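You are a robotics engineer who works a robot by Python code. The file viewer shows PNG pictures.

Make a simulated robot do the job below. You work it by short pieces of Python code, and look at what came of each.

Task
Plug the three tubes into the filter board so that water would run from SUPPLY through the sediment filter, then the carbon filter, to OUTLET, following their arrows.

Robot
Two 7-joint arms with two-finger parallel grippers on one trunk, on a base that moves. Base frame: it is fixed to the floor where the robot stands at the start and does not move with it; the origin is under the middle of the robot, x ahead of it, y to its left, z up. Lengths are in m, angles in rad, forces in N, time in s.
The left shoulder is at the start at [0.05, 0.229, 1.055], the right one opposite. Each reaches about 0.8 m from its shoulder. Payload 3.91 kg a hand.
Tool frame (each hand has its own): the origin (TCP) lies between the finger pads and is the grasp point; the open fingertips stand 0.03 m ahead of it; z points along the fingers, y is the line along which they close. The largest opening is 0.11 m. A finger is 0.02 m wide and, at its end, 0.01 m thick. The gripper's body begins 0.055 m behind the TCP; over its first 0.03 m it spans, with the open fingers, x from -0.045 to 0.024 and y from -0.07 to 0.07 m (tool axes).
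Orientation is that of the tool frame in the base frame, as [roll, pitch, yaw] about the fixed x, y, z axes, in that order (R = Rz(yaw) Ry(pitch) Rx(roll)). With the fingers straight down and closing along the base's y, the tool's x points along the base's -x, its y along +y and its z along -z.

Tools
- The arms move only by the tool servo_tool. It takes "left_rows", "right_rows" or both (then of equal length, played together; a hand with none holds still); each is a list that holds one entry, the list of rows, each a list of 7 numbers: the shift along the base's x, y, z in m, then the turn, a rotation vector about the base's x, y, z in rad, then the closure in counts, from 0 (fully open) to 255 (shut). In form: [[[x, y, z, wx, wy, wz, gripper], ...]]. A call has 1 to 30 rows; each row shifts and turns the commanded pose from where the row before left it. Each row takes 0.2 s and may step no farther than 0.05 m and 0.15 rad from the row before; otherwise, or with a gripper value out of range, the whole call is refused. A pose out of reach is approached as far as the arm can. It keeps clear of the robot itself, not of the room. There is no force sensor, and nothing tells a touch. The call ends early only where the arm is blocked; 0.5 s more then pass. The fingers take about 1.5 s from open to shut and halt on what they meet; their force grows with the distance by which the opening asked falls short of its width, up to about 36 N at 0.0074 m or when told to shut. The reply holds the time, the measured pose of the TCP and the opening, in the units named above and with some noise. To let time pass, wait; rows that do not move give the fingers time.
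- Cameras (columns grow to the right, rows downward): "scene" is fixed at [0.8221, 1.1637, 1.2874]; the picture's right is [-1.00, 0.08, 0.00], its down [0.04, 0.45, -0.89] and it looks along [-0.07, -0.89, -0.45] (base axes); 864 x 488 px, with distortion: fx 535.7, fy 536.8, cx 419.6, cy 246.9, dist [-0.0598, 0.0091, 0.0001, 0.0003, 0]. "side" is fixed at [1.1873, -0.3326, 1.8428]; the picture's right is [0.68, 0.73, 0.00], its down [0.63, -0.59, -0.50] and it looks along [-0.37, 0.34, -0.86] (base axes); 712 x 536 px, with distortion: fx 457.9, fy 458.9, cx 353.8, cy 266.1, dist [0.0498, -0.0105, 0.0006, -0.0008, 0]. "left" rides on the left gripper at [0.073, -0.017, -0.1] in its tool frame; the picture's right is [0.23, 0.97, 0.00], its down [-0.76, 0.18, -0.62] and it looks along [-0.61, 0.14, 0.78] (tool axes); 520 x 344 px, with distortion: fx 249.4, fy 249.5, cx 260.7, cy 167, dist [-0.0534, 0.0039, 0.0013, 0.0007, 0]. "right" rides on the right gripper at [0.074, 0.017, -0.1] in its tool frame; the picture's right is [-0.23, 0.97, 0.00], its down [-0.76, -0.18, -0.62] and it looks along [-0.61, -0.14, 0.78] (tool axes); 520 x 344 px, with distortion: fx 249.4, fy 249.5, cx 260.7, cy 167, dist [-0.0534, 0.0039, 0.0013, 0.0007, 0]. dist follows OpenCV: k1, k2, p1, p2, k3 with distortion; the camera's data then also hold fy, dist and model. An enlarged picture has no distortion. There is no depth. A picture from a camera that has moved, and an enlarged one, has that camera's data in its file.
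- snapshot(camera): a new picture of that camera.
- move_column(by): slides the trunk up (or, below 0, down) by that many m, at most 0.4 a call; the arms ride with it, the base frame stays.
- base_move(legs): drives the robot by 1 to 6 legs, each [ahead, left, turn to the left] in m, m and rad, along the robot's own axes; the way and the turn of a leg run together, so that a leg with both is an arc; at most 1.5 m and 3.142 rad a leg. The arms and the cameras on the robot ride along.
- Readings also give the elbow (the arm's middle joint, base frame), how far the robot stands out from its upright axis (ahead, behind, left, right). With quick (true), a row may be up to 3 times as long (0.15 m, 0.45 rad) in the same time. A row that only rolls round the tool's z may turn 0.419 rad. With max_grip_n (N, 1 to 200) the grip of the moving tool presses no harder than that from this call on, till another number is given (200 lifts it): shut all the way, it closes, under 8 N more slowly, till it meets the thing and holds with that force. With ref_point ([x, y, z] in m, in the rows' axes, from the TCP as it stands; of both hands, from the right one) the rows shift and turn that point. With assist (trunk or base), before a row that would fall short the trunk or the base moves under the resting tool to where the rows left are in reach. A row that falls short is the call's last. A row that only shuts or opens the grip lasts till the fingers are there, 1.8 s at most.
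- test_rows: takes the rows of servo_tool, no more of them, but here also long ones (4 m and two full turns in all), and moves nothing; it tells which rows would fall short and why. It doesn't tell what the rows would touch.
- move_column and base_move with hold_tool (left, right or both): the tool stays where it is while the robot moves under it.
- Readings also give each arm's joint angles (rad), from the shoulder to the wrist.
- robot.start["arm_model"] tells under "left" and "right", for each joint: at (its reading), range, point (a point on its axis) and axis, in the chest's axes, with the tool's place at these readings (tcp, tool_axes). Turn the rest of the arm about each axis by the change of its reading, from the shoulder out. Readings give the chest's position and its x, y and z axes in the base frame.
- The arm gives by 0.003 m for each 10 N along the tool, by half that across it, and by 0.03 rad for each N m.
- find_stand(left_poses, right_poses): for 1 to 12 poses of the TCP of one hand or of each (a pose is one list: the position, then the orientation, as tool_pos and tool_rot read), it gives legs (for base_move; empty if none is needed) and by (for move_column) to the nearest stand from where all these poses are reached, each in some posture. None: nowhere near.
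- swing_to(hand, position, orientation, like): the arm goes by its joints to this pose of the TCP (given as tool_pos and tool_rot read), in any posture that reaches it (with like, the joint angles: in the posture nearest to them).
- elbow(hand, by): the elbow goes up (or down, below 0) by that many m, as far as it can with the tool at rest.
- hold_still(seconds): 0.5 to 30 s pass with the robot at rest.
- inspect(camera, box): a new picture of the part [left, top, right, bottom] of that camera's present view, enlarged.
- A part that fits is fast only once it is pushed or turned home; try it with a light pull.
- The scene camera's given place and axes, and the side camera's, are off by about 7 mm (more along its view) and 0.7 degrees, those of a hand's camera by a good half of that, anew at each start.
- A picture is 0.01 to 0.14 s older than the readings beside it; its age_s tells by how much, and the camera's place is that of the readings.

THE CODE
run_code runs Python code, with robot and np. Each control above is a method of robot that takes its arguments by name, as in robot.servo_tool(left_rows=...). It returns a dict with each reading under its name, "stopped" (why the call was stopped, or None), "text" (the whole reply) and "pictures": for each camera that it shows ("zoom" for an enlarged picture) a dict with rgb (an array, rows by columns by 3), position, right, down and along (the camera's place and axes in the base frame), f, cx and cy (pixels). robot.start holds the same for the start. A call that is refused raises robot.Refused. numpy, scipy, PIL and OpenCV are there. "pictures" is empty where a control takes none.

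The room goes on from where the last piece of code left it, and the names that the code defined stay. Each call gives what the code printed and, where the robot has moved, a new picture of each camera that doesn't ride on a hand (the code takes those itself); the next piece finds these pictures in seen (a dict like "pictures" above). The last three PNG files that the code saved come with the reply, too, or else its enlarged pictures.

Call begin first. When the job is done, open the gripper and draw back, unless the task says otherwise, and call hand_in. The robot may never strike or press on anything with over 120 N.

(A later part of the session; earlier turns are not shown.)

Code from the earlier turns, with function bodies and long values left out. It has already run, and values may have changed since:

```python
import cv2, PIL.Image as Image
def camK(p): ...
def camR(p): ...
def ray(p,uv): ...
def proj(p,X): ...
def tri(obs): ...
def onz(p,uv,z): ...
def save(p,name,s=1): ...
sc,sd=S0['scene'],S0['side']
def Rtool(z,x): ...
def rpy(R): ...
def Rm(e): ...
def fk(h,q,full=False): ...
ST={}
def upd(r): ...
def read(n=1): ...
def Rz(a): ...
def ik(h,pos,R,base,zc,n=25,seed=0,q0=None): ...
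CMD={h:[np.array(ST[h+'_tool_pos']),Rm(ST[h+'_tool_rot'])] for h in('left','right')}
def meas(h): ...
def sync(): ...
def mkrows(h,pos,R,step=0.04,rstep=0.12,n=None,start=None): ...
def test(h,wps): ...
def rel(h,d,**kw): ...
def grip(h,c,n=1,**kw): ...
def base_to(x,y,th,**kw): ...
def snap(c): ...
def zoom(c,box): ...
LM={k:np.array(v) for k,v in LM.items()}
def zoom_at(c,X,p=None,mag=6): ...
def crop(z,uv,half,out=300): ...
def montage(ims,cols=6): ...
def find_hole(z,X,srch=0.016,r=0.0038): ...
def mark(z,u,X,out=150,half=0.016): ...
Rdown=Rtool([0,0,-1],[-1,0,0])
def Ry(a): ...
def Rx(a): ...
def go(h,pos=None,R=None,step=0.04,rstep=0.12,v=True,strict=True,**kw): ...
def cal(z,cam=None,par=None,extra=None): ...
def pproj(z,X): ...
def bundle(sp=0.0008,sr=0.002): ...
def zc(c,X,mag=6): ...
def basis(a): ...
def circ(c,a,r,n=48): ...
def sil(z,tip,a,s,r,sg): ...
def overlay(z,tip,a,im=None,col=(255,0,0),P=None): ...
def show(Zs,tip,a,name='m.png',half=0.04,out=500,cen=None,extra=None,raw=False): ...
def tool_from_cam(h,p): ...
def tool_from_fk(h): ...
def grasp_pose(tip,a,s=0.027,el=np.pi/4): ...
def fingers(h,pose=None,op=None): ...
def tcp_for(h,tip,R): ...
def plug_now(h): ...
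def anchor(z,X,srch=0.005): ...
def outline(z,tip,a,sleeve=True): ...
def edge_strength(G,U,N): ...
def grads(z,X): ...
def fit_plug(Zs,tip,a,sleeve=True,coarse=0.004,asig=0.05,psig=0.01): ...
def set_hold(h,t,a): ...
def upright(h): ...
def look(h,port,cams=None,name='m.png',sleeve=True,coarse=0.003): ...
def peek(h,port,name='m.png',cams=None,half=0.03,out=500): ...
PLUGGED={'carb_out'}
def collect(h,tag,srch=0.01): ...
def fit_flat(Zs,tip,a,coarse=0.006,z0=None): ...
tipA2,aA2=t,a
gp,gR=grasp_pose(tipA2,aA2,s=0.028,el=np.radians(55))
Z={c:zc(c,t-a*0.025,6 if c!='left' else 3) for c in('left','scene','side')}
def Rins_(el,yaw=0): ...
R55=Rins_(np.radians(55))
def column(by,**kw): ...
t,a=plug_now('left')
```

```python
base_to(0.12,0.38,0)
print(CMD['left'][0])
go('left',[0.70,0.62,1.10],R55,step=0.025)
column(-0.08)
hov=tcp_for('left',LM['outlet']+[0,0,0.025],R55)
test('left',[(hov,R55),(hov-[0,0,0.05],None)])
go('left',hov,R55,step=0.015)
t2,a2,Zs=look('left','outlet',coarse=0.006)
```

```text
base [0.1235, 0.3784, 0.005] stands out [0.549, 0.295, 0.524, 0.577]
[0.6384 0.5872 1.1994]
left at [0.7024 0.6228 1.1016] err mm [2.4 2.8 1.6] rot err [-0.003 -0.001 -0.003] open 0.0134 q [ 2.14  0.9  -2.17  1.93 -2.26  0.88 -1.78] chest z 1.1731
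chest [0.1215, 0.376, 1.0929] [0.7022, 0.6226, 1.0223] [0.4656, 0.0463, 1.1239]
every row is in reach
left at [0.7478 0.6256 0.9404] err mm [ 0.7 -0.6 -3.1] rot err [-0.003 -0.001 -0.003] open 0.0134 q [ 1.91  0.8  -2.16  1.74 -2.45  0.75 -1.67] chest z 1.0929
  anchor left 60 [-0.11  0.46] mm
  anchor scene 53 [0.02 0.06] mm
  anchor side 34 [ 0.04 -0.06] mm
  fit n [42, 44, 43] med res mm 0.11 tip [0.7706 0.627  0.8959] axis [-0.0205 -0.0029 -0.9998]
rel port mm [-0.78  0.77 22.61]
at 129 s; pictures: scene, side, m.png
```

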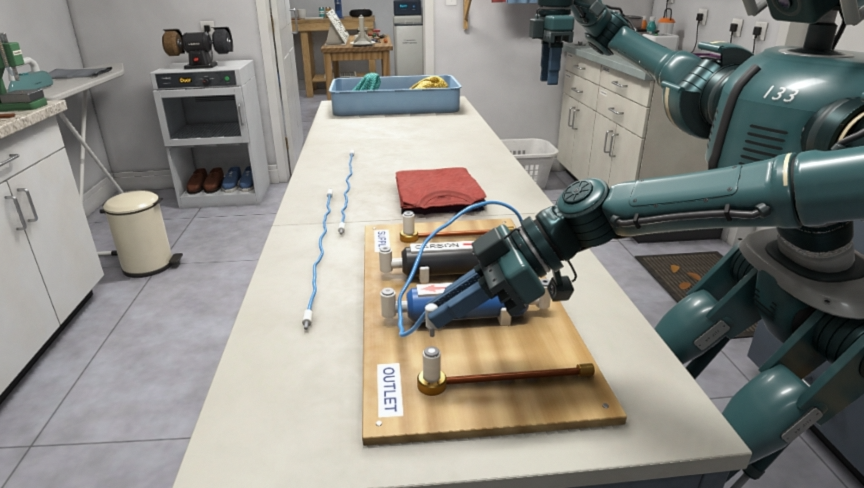

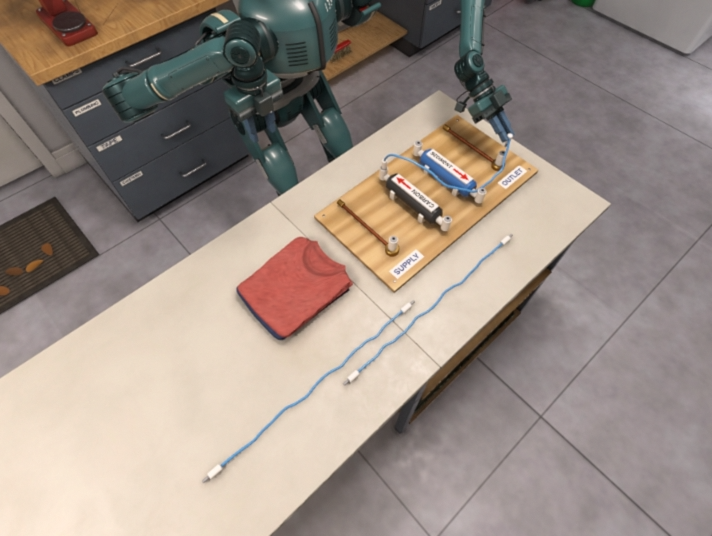

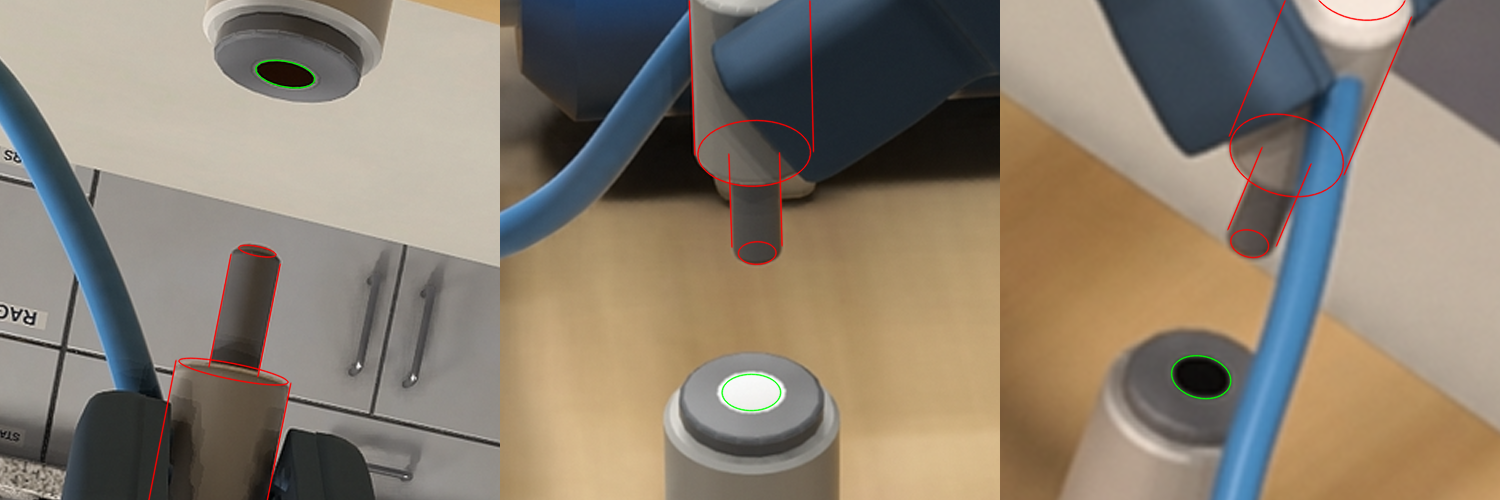

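```python
set_hold('left',t2,a2)
Ru=upright('left')
go('left',tcp_for('left',LM['outlet']+[0,0,0.006],Ru),Ru,step=0.008)
upd(robot.hold_still(seconds=0.5))
t2,a2,Zs=look('left','outlet')
```

```text
hold [array([0.0255, 0.0008, 0.0465]), array([ 0.8307, -0.0029,  0.5567])]
left at [0.7476 0.6255 0.9246] err mm [ 0.7  0.2 -1.8] rot err [ 0.001 -0.001  0.003] open 0.0134 q [ 1.85  0.8  -2.15  1.74 -2.56  0.76 -1.6 ] chest z 1.0929
  anchor left 44 [-1.33  0.51] mm
  anchor scene 41 [ 0.07 -0.01] mm
  anchor side 18 [0.1  0.05] mm
  fit n [39, 46, 39] med res mm 0.11 tip [0.771  0.627  0.8803] axis [-0.0004  0.0116 -0.9999]
rel port mm [-0.35  0.81  7.  ]
at 131 s; pictures: scene, side, m.png
```

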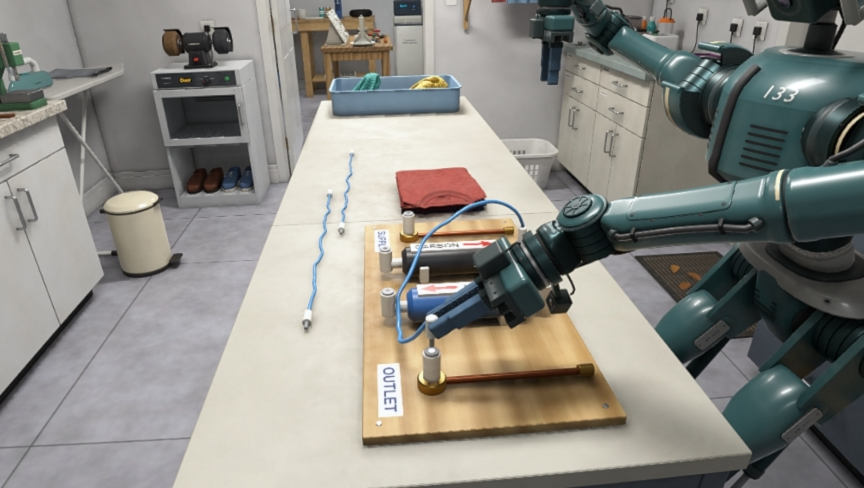

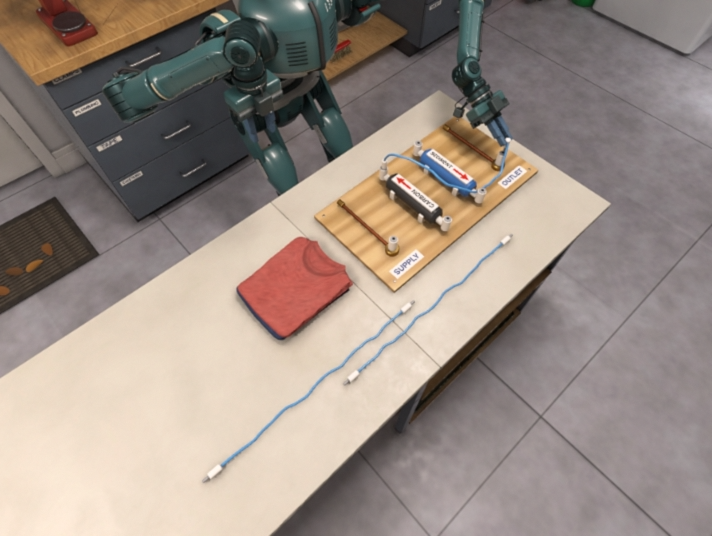

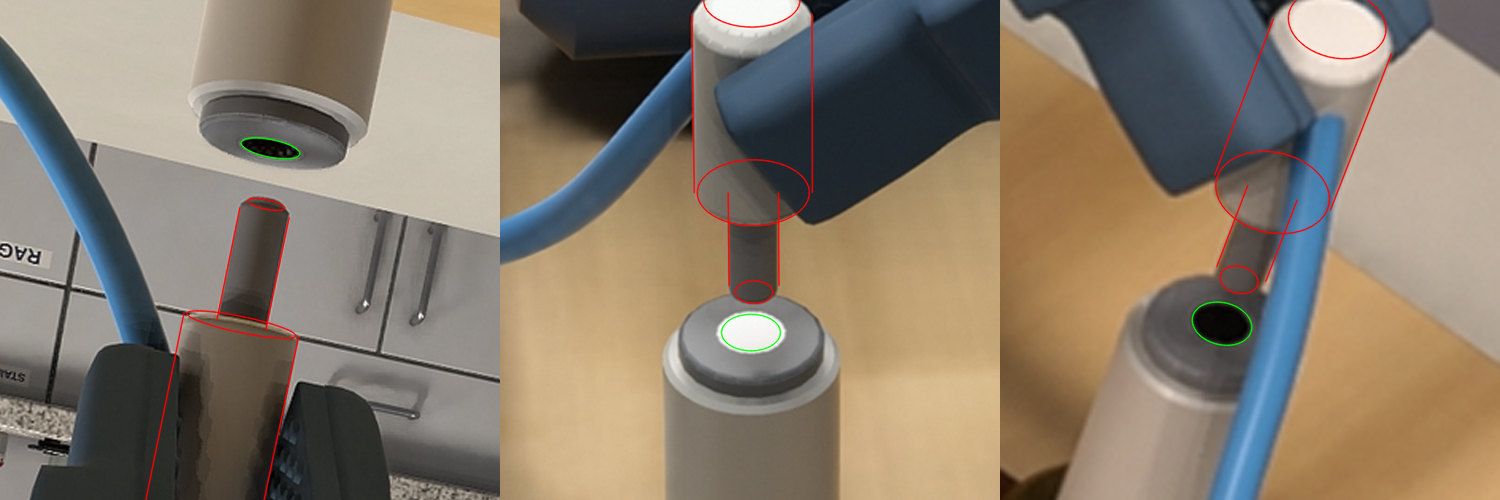

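```python
set_hold('left',t2,a2)
Rc=CMD['left'][1]
go('left',tcp_for('left',LM['outlet']+[0,0,0.003],Rc),step=0.002)
a_=peek('left','outlet',None)
go('left',tcp_for('left',LM['outlet']+[0,0,-0.007],Rc),step=0.002)
b_=peek('left','outlet',None);save(np.vstack([a_,b_]),'m.png')
```

```text
hold [array([0.0249, 0.0016, 0.0457]), array([0.8309, 0.0087, 0.5563])]
left at [0.7473 0.6245 0.9205] err mm [ 0.   0.  -1.9] rot err [ 0.002 -0.003  0.002] open 0.0134 q [ 1.84  0.8  -2.15  1.73 -2.57  0.76 -1.59] chest z 1.0929
left at [0.7473 0.6246 0.9128] err mm [0.  0.1 0.4] rot err [ 0.003 -0.007  0.004] open 0.0134 q [ 1.84  0.79 -2.17  1.73 -2.6   0.75 -1.55] chest z 1.0908
at 133 s; pictures: scene, side, m.png
```

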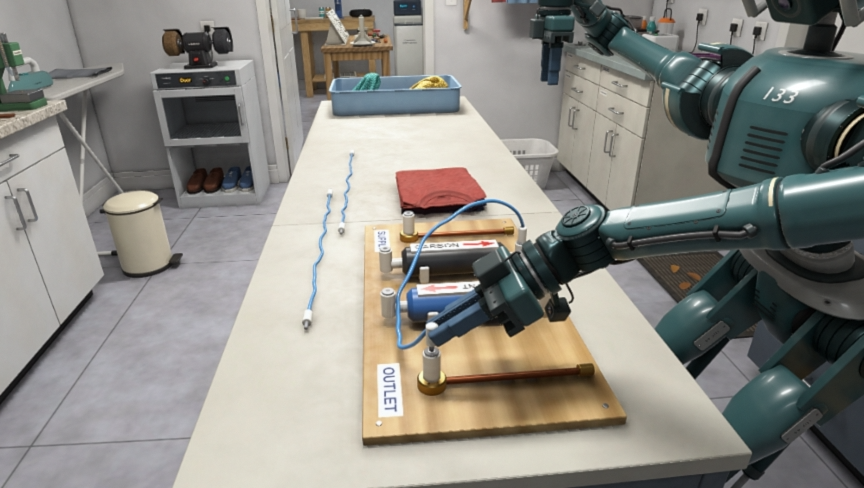

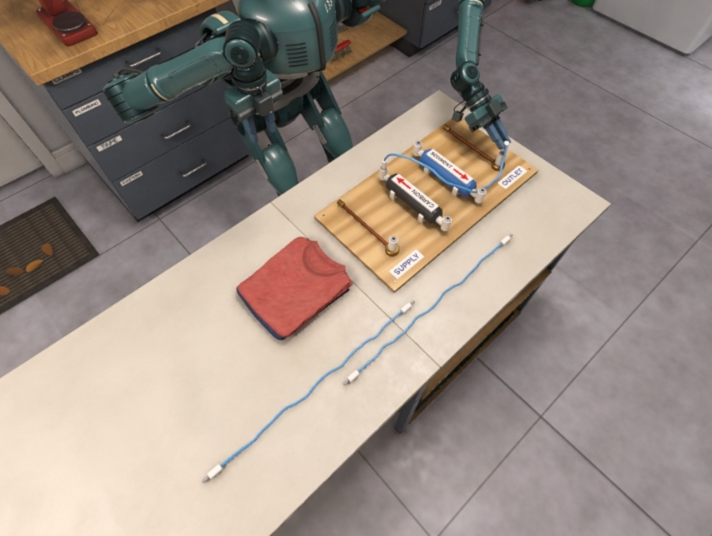

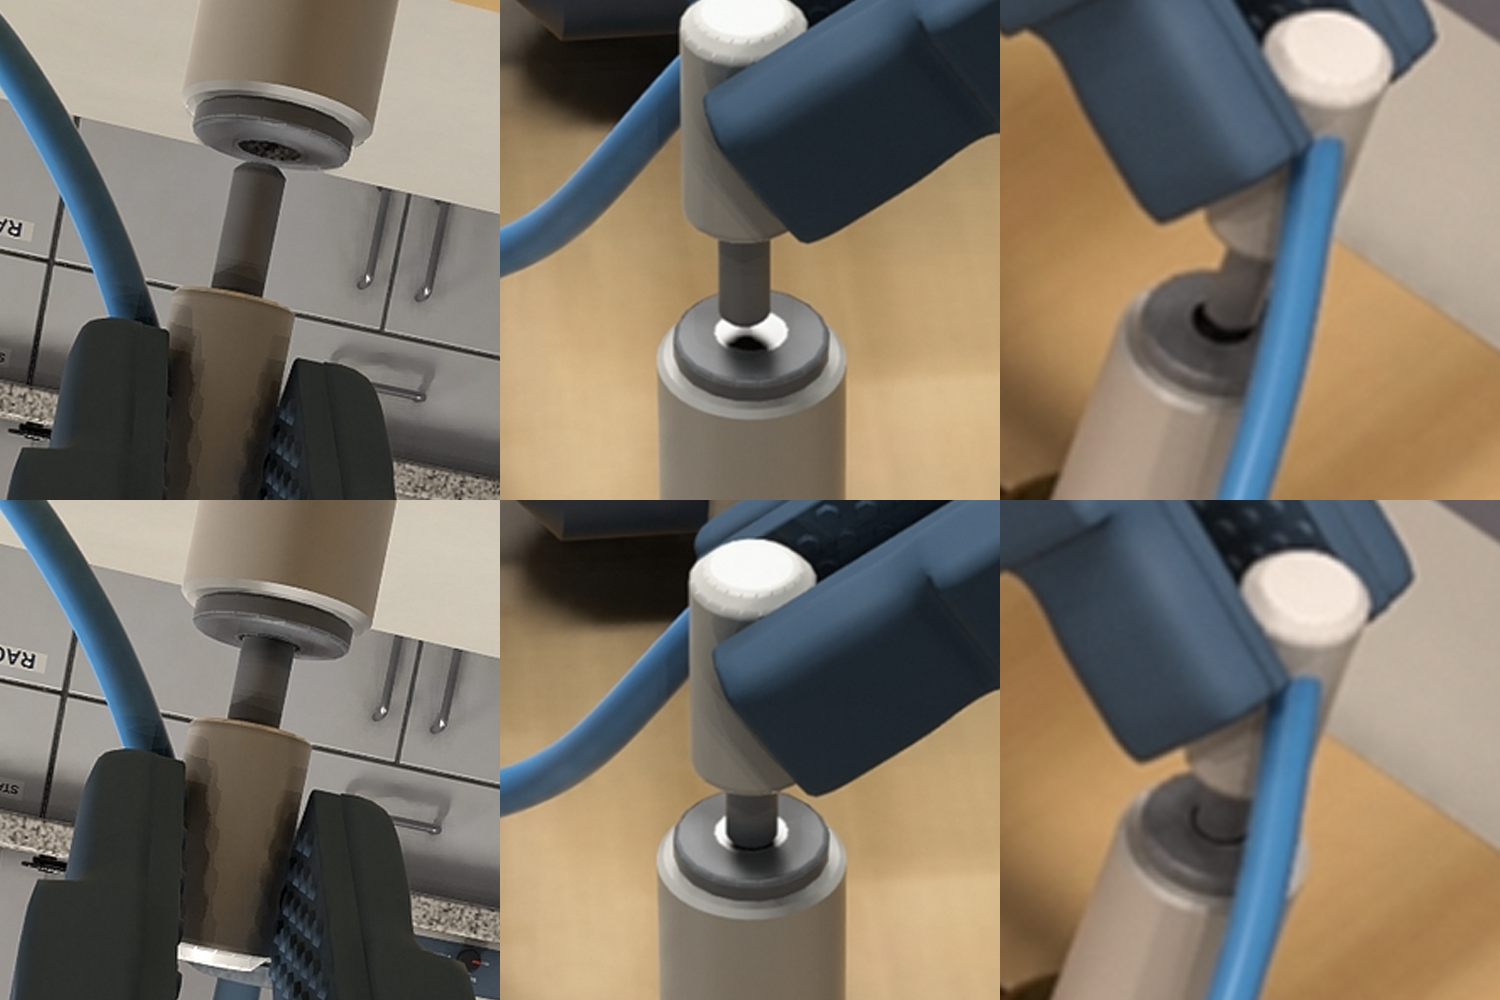

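```python
def push(h,port,depth,comp=None,**kw):
    Rc=CMD[h][1];f=Rc[:,2].copy();f[2]=0;f/=np.linalg.norm(f)
    if comp is None: comp=np.clip((depth-0.012)*0.25,0,0.003)
    go(h,tcp_for(h,LM[port]+[0,0,-depth]+f*comp,Rc),step=0.002,strict=False)
rows=[]
for d in(0.016,0.020,0.023):
    push('left','outlet',d);rows.append(peek('left','outlet',None,cams=('left','scene'),out=400))
save(np.vstack(rows),'m.png')
```

```text
left at [0.7471 0.6251 0.9079] err mm [-1.2  0.6  4.5] rot err [ 0.005 -0.011  0.005] open 0.0134 q [ 1.82  0.78 -2.17  1.72 -2.62  0.76 -1.54] chest z 1.09
left at [0.7465 0.6242 0.9049] err mm [-2.8 -0.3  5.5] rot err [ 0.005 -0.013  0.007] open 0.0134 q [ 1.81  0.78 -2.17  1.72 -2.64  0.76 -1.53] chest z 1.0898
left at [0.7475 0.6248 0.9024] err mm [-2.5  0.3  6. ] rot err [ 0.005 -0.011  0.007] open 0.0134 q [ 1.8   0.78 -2.17  1.71 -2.63  0.75 -1.53] chest z 1.0899
at 136 s; pictures: scene, side, m.png
```

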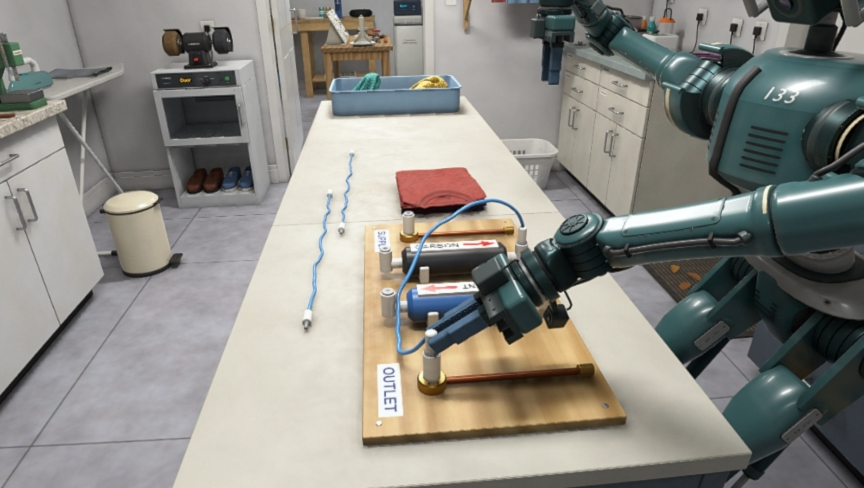

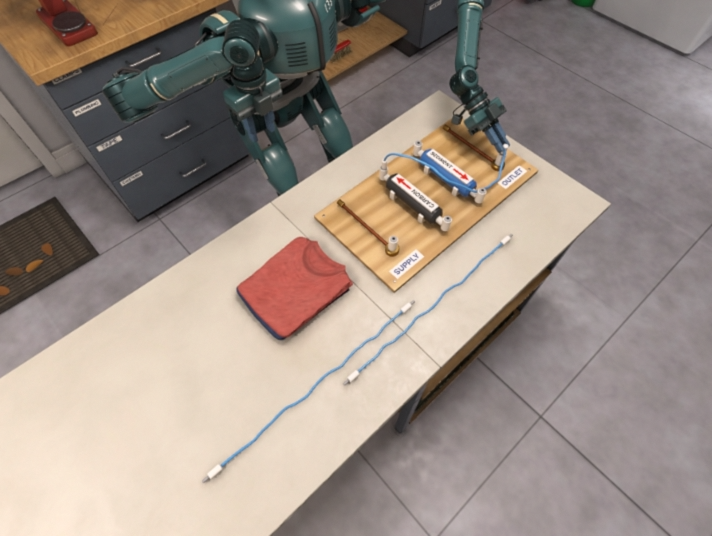

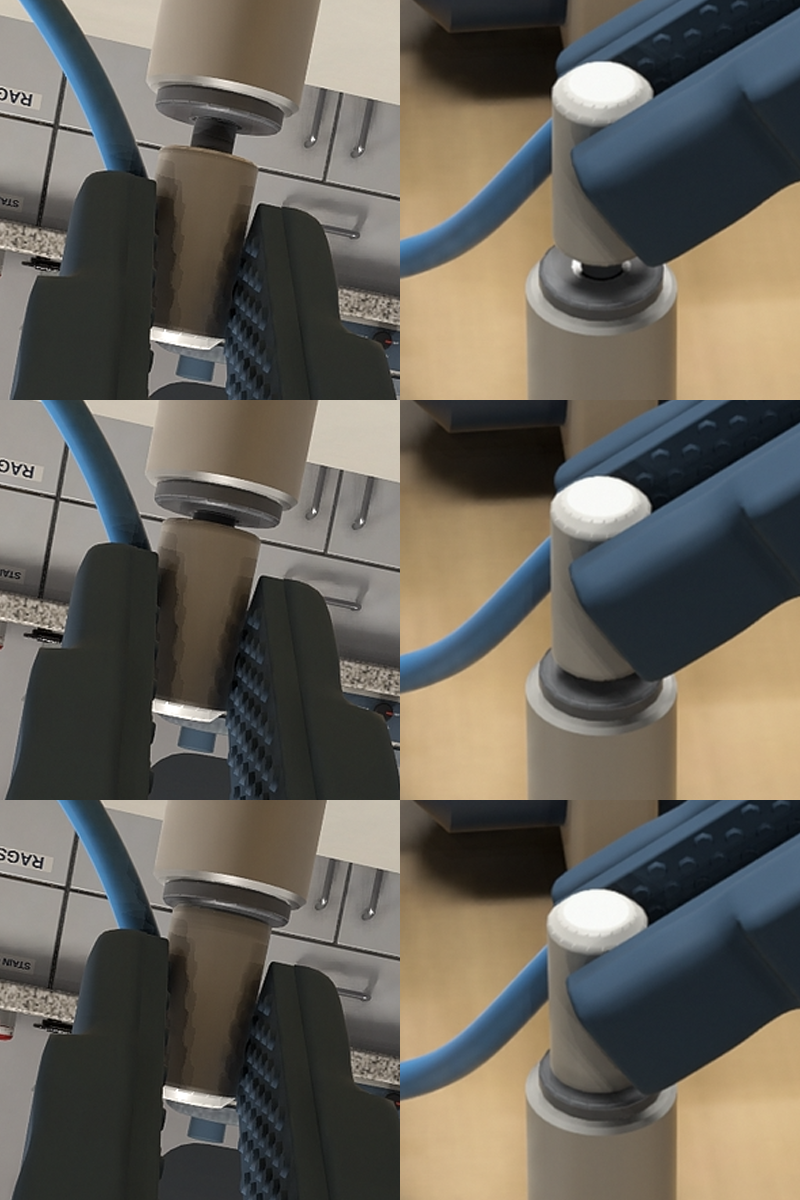

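```python
rows=[]
for d,c in((0.024,0.003),(0.017,0.0),(0.014,-0.0008),(0.0172,0)):
    push('left','outlet',d,c);rows.append(peek('left','outlet',None,cams=('left','scene'),out=350))
save(np.vstack([np.hstack(rows[:2]),np.hstack(rows[2:])]),'m.png')
```

```text
left at [0.7475 0.6248 0.9023] err mm [-2.8  0.3  6.9] rot err [ 0.005 -0.013  0.007] open 0.0134 q [ 1.8   0.78 -2.16  1.71 -2.64  0.76 -1.52] chest z 1.0898
left at [0.7477 0.625  0.9024] err mm [ 0.4  0.5 -0. ] rot err [ 0.003 -0.009  0.007] open 0.0134 q [ 1.81  0.79 -2.16  1.72 -2.64  0.76 -1.53] chest z 1.0899
left at [0.7475 0.6251 0.9025] err mm [ 1.   0.6 -2.9] rot err [ 0.002 -0.008  0.005] open 0.0134 q [ 1.81  0.79 -2.16  1.73 -2.63  0.76 -1.53] chest z 1.0905
left at [0.7473 0.6251 0.9025] err mm [0.  0.6 0.3] rot err [ 0.002 -0.008  0.005] open 0.0134 q [ 1.8   0.79 -2.16  1.72 -2.63  0.75 -1.53] chest z 1.0903
at 138 s; pictures: scene, side, m.png
```

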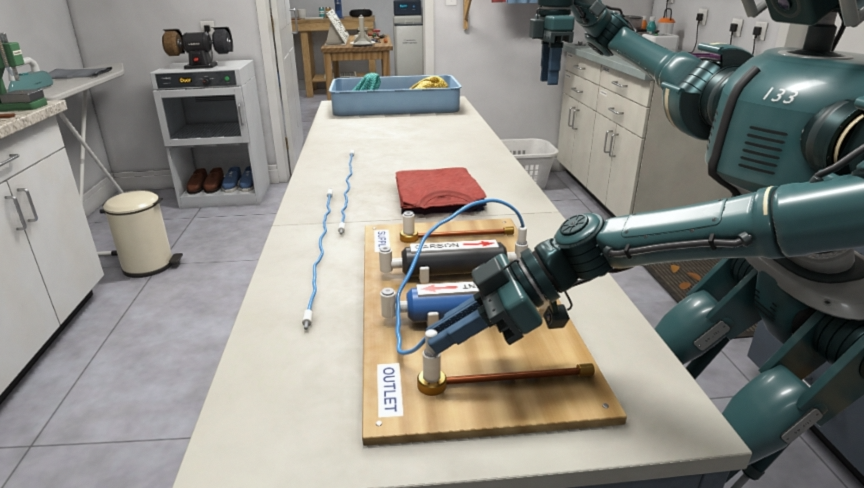

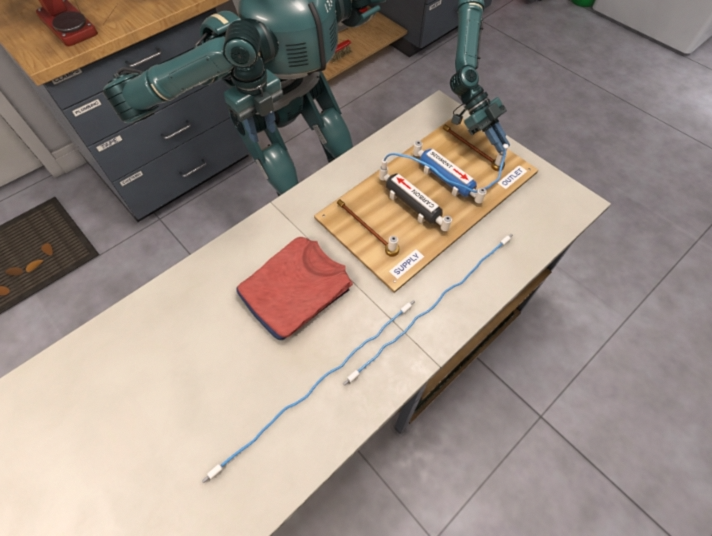

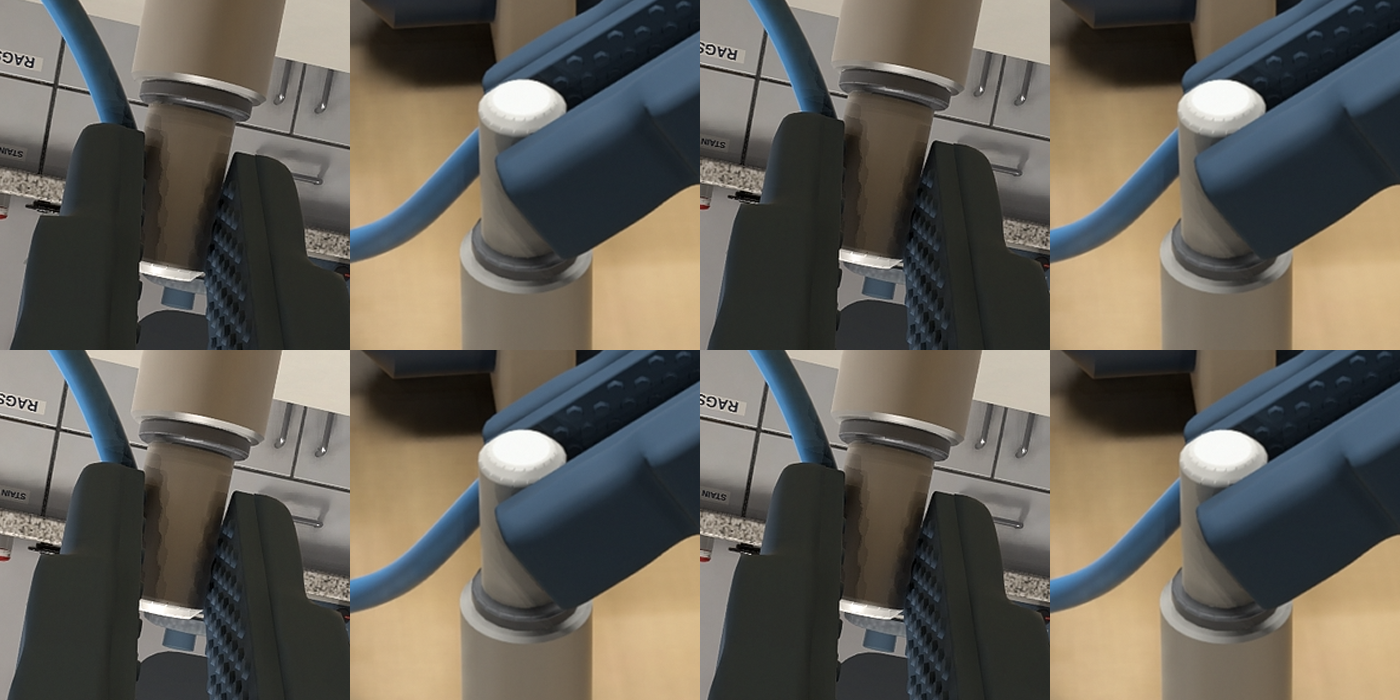

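```python
grip('left',170)
go('left',CMD['left'][0]-0.06*CMD['left'][1][:,2]+[0,0,0.01],None,step=0.015)
go('left',[0.50,0.66,1.12],Rdown)
PLUGGED.add('outlet')
save(zoom('scene',[340,170,640,450]),'scene.png');save(zoom('side',[300,90,560,310]),'side.png')
```

```text
left opening 0.0365
left at [0.6962 0.6252 0.9436] err mm [-1.2  0.8 -2. ] rot err [0.003 0.001 0.004] open 0.0365 q [ 1.94  0.92 -2.16  1.96 -2.56  0.88 -1.59] chest z 1.0903
left at [0.5001 0.6588 1.1202] err mm [ 0.1 -1.2  0.2] rot err [ 0.001 -0.004 -0.006] open 0.0365 q [ 2.48  1.   -1.99  1.85 -1.02  1.79 -2.34] chest z 1.0924
at 143 s; pictures: scene, side, scene.png, side.png
```

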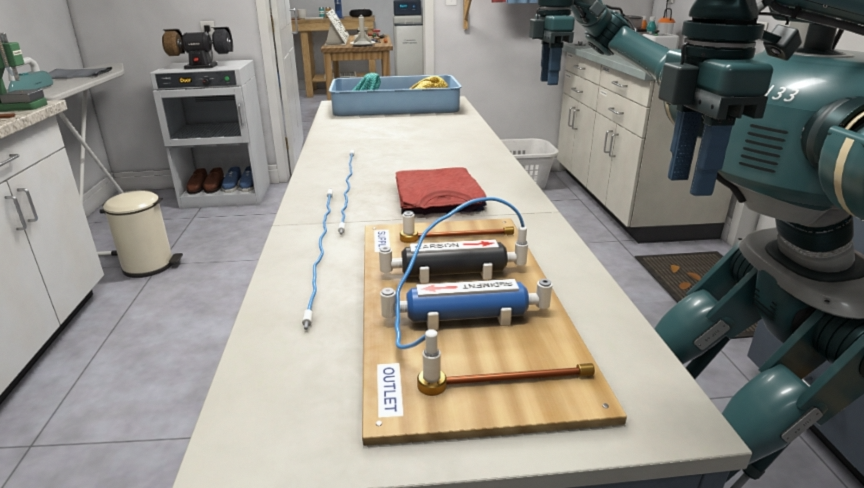

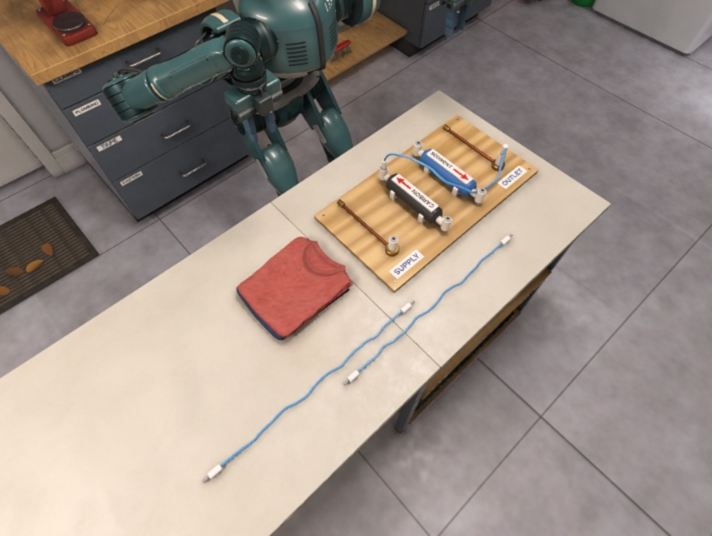

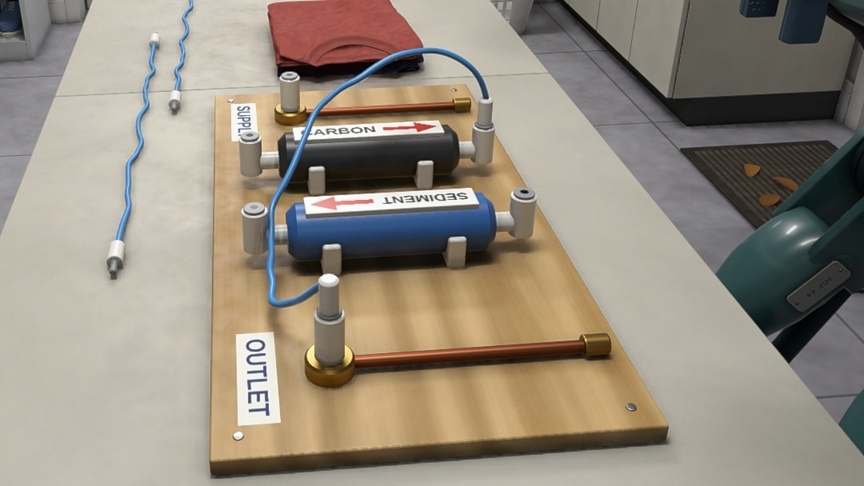

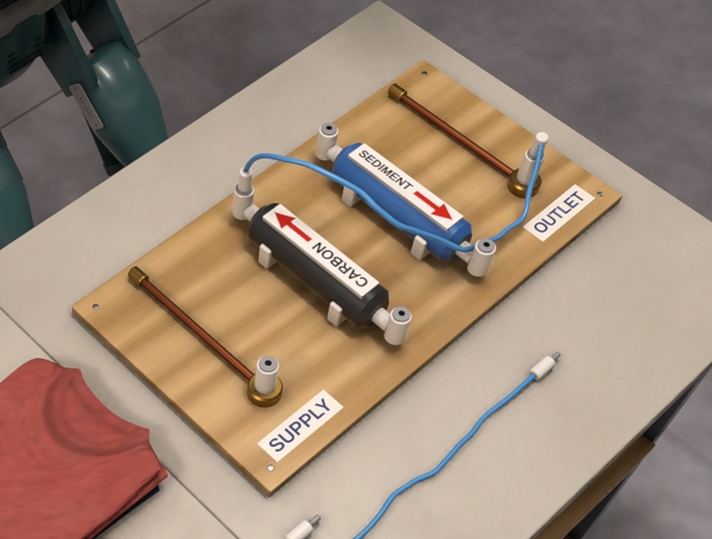

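```python
base_to(0.05,0.9,0)
ims=[];SURV=[]
p0=CMD['left'][0].copy()
for yaw in(0.3,1.2):
    go('left',p0+[0.05,0.0,0.08],Rz(yaw)@Ry(-0.45)@Rdown)
    p=cal(snap('left'),'left');SURV.append(p);im=p['rgb'].copy()
    for x in np.arange(0,2.6,0.5):
        for y in np.arange(0.5,3.1,0.5):
            X=np.array([x,y,0])
            c=camR(p)@(X-p['position'])
            if c[2]>0.1 and abs(c[0]/c[2])<1.2 and abs(c[1]/c[2])<0.8:
                u=proj(p,X)[0];cv2.circle(im,(int(u[0]),int(u[1])),2,(255,0,0),-1)
    im=cv2.resize(im[::-1,::-1],None,fx=2,fy=2,interpolation=cv2.INTER_CUBIC)
    for x in np.arange(0,2.6,0.5):
        for y in np.arange(0.5,3.1,0.5):
            X=np.array([x,y,0]);c=camR(p)@(X-p['position'])
            if c[2]>0.1 and abs(c[0]/c[2])<1.2 and abs(c[1]/c[2])<0.8:
                u=proj(p,X)[0];cv2.putText(im,'%.1f,%.1f'%(x,y),(int(2*(519-u[0]))+4,int(2*(343-u[1]))),0,0.45,(255,255,0),1)
    ims.append(im[200:])
save(np.vstack(ims),'m.png')
```

```text
base [0.0429, 0.8953, 0.007] stands out [0.429, 0.295, 0.55, 0.577]
left at [0.4711 1.1783 1.2015] err mm [-1.4 -1.6  1.5] rot err [-0.001 -0.    -0.   ] open 0.0365 q [ 2.62  0.91 -1.96  1.8  -1.28  1.69 -2.06] chest z 1.0938
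left at [0.4722 1.1796 1.1994] err mm [-0.3 -0.3 -0.6] rot err [-0.001 -0.002  0.002] open 0.0365 q [ 2.61  0.66 -2.1   1.63 -1.23  1.9  -1.25] chest z 1.0933
at 152 s; pictures: scene, side, m.png
```

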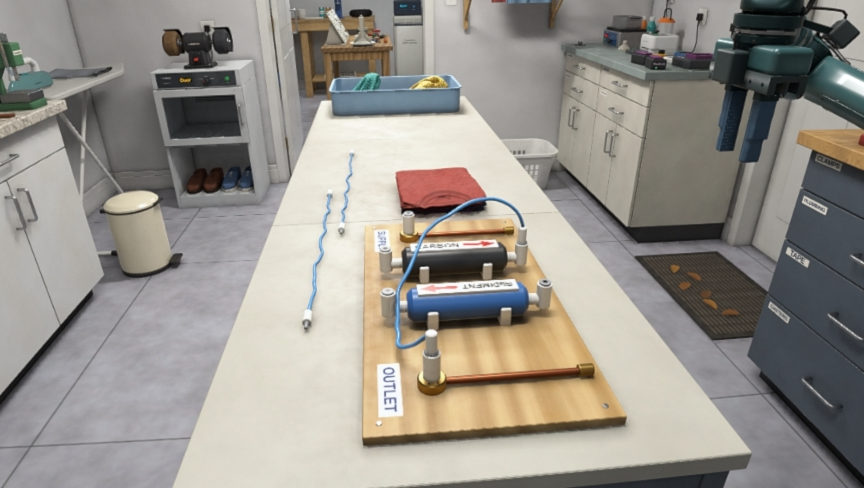

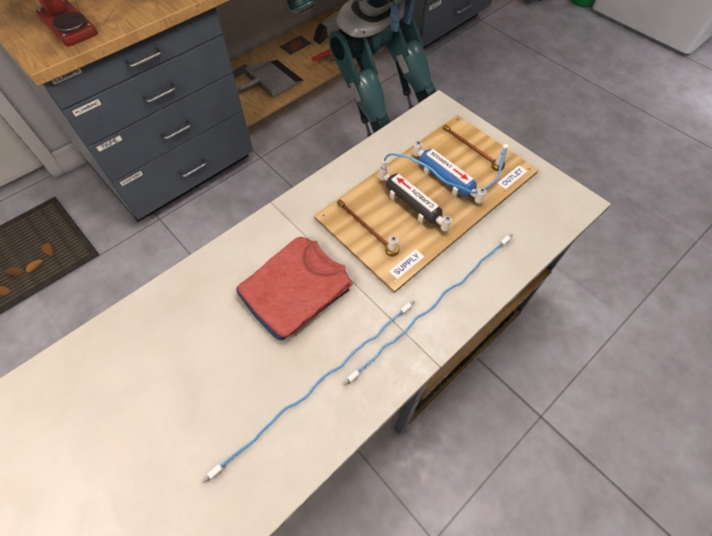

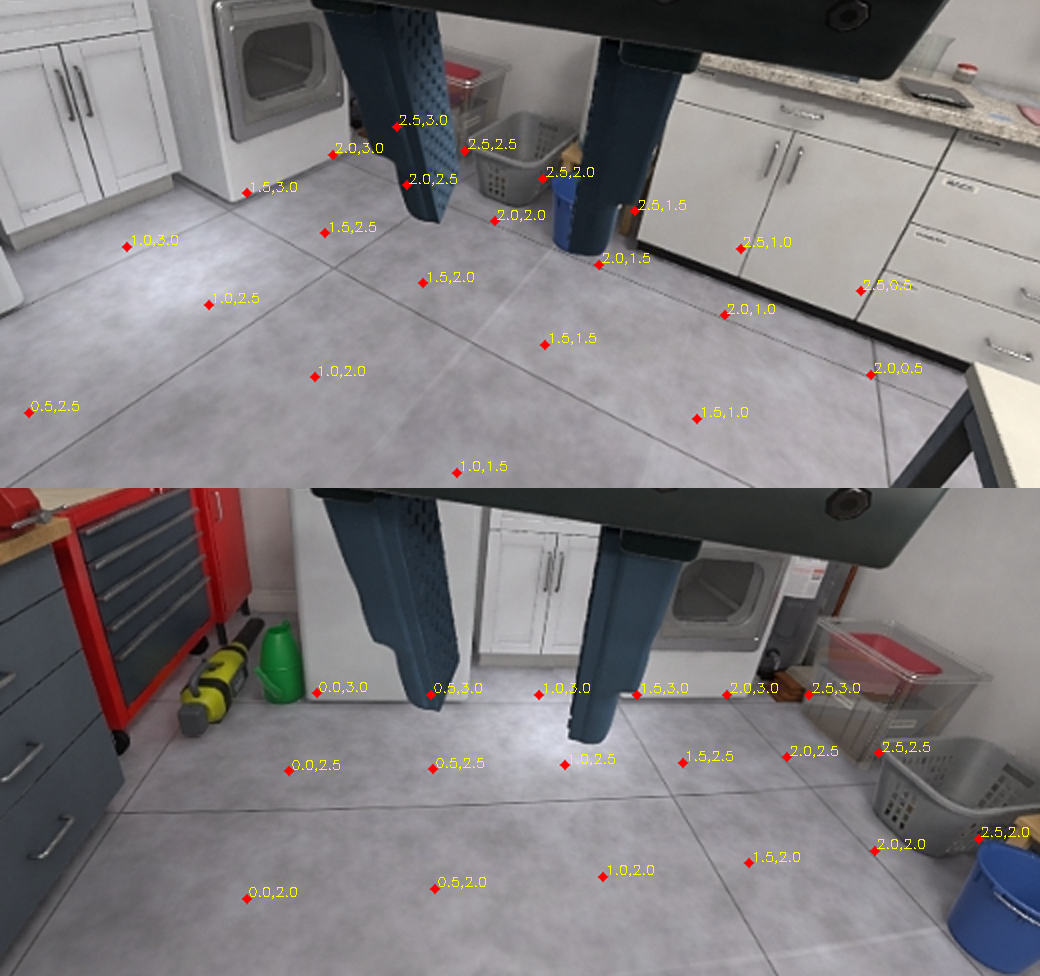

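```python
bx,by,bt=ST['robot x, y, heading']
go('left',[bx+0.35,by+0.30,1.13],Rdown)
base_to(0.1,1.9,0)
base_to(1.1,1.9,0)
upd(robot.base_move(legs=[[0,0,-np.pi/2]]));sync();print(ST['robot x, y, heading'])
base_to(1.55,1.7,-np.pi/2)
z=zoom('side',[560,0,712,260]);save(z,'z.png')
```

```text
left at [0.3945 1.1951 1.1278] err mm [ 1.6 -0.3 -2.2] rot err [ 0.    -0.002  0.003] open 0.0365 q [ 2.5   1.09 -1.93  1.92 -1.01  1.88 -2.31] chest z 1.0933
base [0.1201, 1.9332, -0.027] stands out [0.401, 0.295, 0.564, 0.576]
base [1.1009, 1.9026, 0.003] stands out [0.401, 0.295, 0.563, 0.577]
[1.1041, 1.9019, -1.538]
base [1.5469, 1.6954, -1.581] stands out [0.401, 0.295, 0.563, 0.577]
at 178 s; pictures: scene, side, z.png
```

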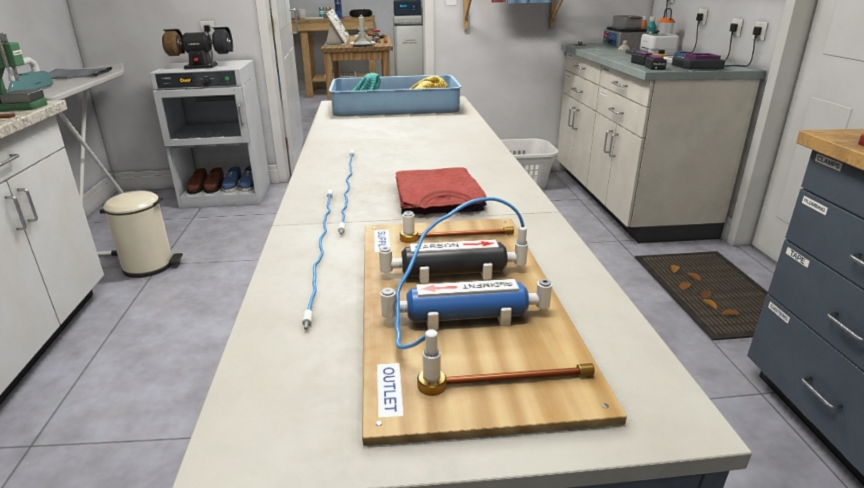

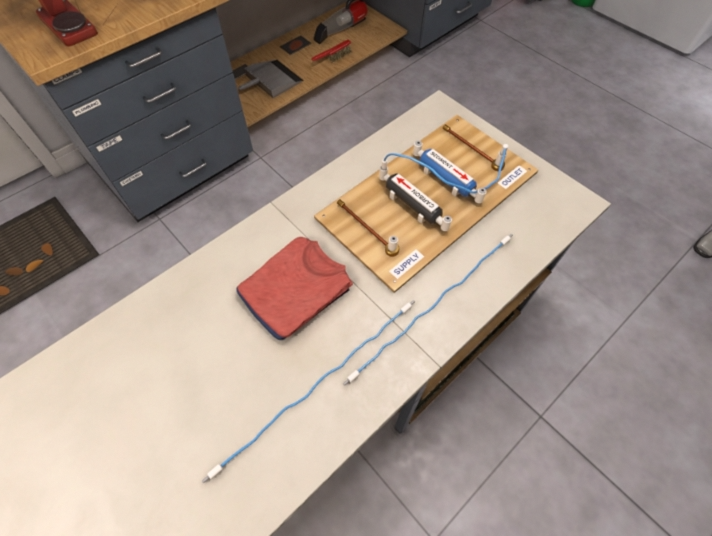

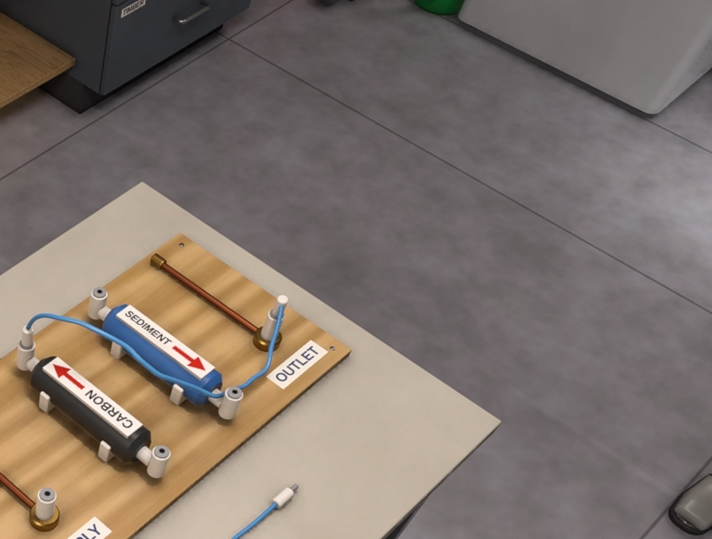

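```python
print('toe',onz(cal(sd,'side'),(699,252),0.02),ST['chest position'])
base_to(1.48,1.7,-np.pi/2)
upd(robot.base_move(legs=[[0,0,-np.pi/2]]));sync();print(ST['robot x, y, heading'])
base_to(1.55,1.7,np.pi)
base_to(1.55,0.8,np.pi)
base_to(1.55,0.1,np.pi)
save(zoom('side',[380,250,712,536]),'z.png')
```

```text
toe [1.4066 1.6289 0.02  ] [1.5482, 1.6928, 1.0925]
base [1.4799, 1.6995, -1.573] stands out [0.401, 0.295, 0.563, 0.577]
[1.4795, 1.7014, 3.125]
base [1.5544, 1.6983, -3.141] stands out [0.4, 0.295, 0.563, 0.576]
base [1.5486, 0.7951, 3.135] stands out [0.401, 0.295, 0.563, 0.577]
base [1.5507, 0.1184, -3.143] stands out [0.401, 0.295, 0.563, 0.577]
at 200 s; pictures: scene, side, z.png
```

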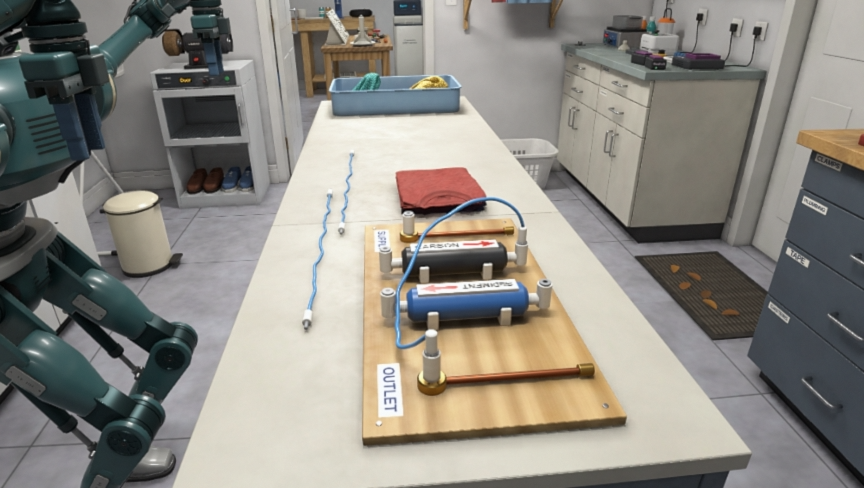

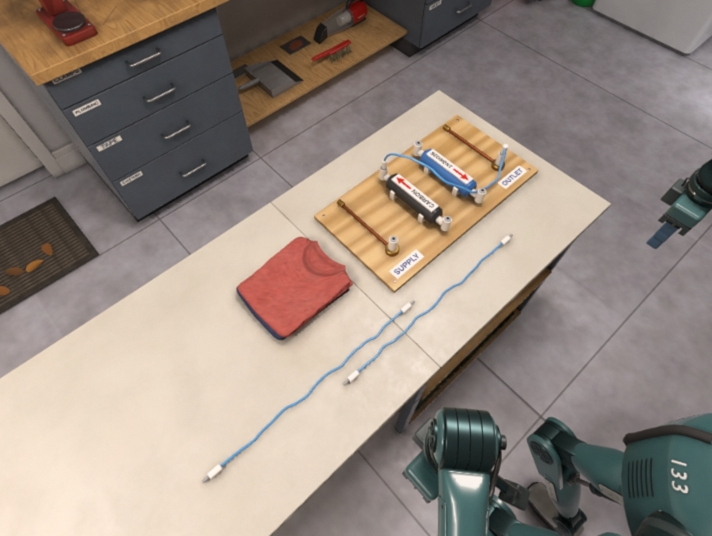

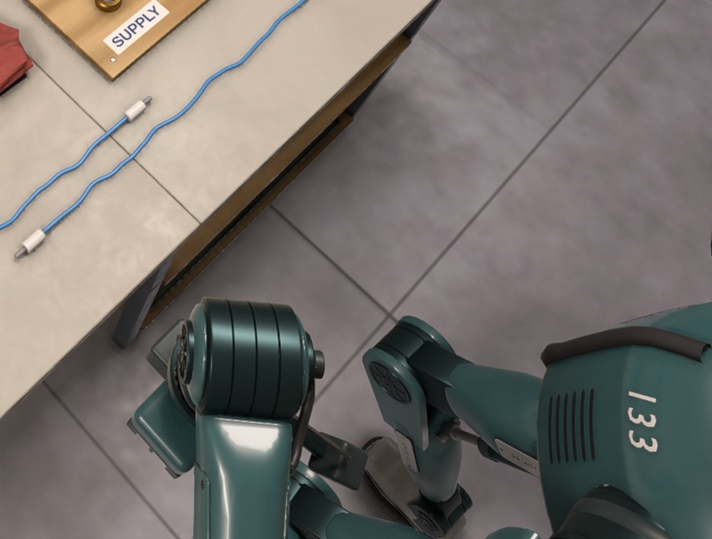

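```python
SC,SD=cal(sc,'scene'),cal(sd,'side')
print('right knee axis (inner face / outer face)',tri([(SC,(112,482)),(SD,(552,446))]))
print('left knee',onz(SC,(196,335),0.42))
for c in('right','left'):
    p=cal(snap(c),c);globals()['p_'+c]=p
save(np.hstack([p_left['rgb'],p_right['rgb']]),'h.png',1.5)
print(ST['chest position'],CMD['left'][0],CMD['right'][0])
print('table far edge',onz(SD,(610,204),.8),onz(SD,(442,366),.8),onz(SD,(273,535),.8))
save(zoom('scene',[0,250,260,488]),'z.png')
```

```text
right knee axis (inner face / outer face) (array([1.4352, 0.3075, 0.3146]), [0.018956734477675933, 0.01895673447767571])
left knee [ 1.3574 -0.0907  0.42  ]
[1.5513, 0.1179, 1.093] [ 1.1992 -0.1792  1.1273] [1.2109 0.4479 1.1229]
table far edge [1.07   0.7625 0.8   ] [1.0722 0.0545 0.8   ] [ 1.0761 -0.4404  0.8   ]
at 200 s; pictures: h.png, z.png
```

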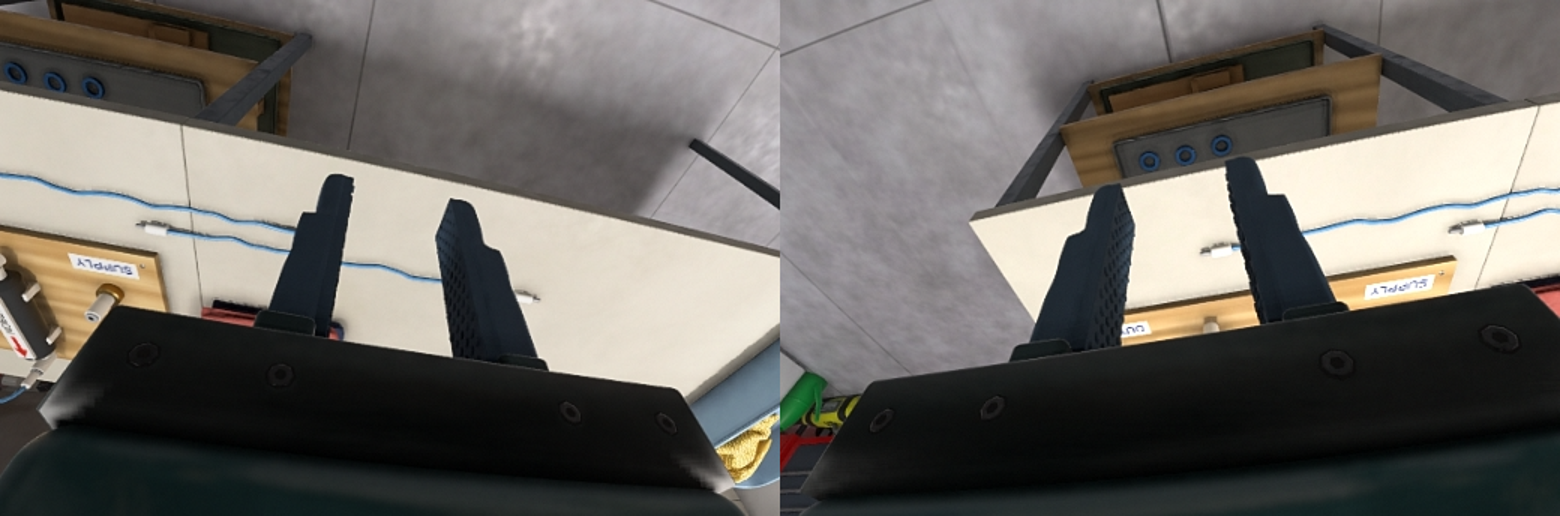

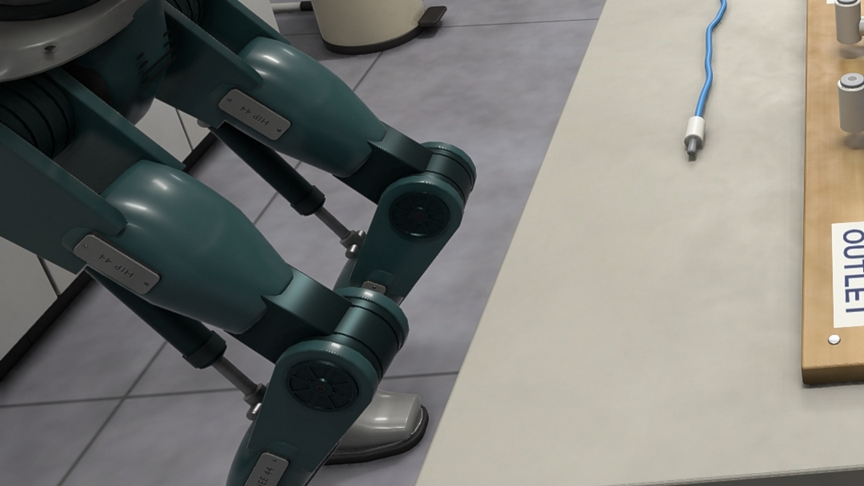

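```python
z=cal(zoom('scene',[0,250,260,488]),'scene');z2=cal(zoom('side',[380,250,712,536]),'side')
print('knee inner face',tri([(z,(345,335)),(z2,(392,383))]))
def ony(p,uv,y):
    o,v=ray(p,uv);return o+v*(y-o[1])/v[1]
for y in(0.26,0.29,0.32): print(y,ony(z,(322,385),y),ony(z,(381,385),y),ony(z2,(420,340),y),ony(z2,(392,383),y-0.09))
print('toe',onz(z,(428,425),0.01))
print('upper shelf corners',tri([(p_right,((1062-780)/1.5,124/1.5)),(SD,(552,271))]), 'leg foot',onz(p_right,((1322-780)/1.5,26/1.5),0),onz(p_right,((1092-780)/1.5,84/1.5),0))
```

```text
knee inner face (array([1.4019, 0.2228, 0.4189]), [0.006949517022150049, 0.006949517022150139])
0.26 [1.4292 0.26   0.3823] [1.3666 0.26   0.3757] [1.373  0.26   0.5183] [1.3767 0.17   0.5474]
0.29 [1.4091 0.29   0.4124] [1.3487 0.29   0.406 ] [1.3823 0.29   0.4512] [1.3879 0.2    0.47  ]
0.32 [1.3891 0.32   0.4425] [1.3307 0.32   0.4364] [1.3916 0.32   0.384 ] [1.3991 0.23   0.3926]
toe [ 1.4831 -0.0146  0.01  ]
upper shelf corners (array([1.0659, 0.7143, 0.4563]), [0.006824410817833867, 0.00682441081783379]) leg foot [1.0508 0.0391 0.    ] [1.0437 0.7364 0.    ]
at 200 s; pictures: 402_zoom.png, 403_zoom.png
```

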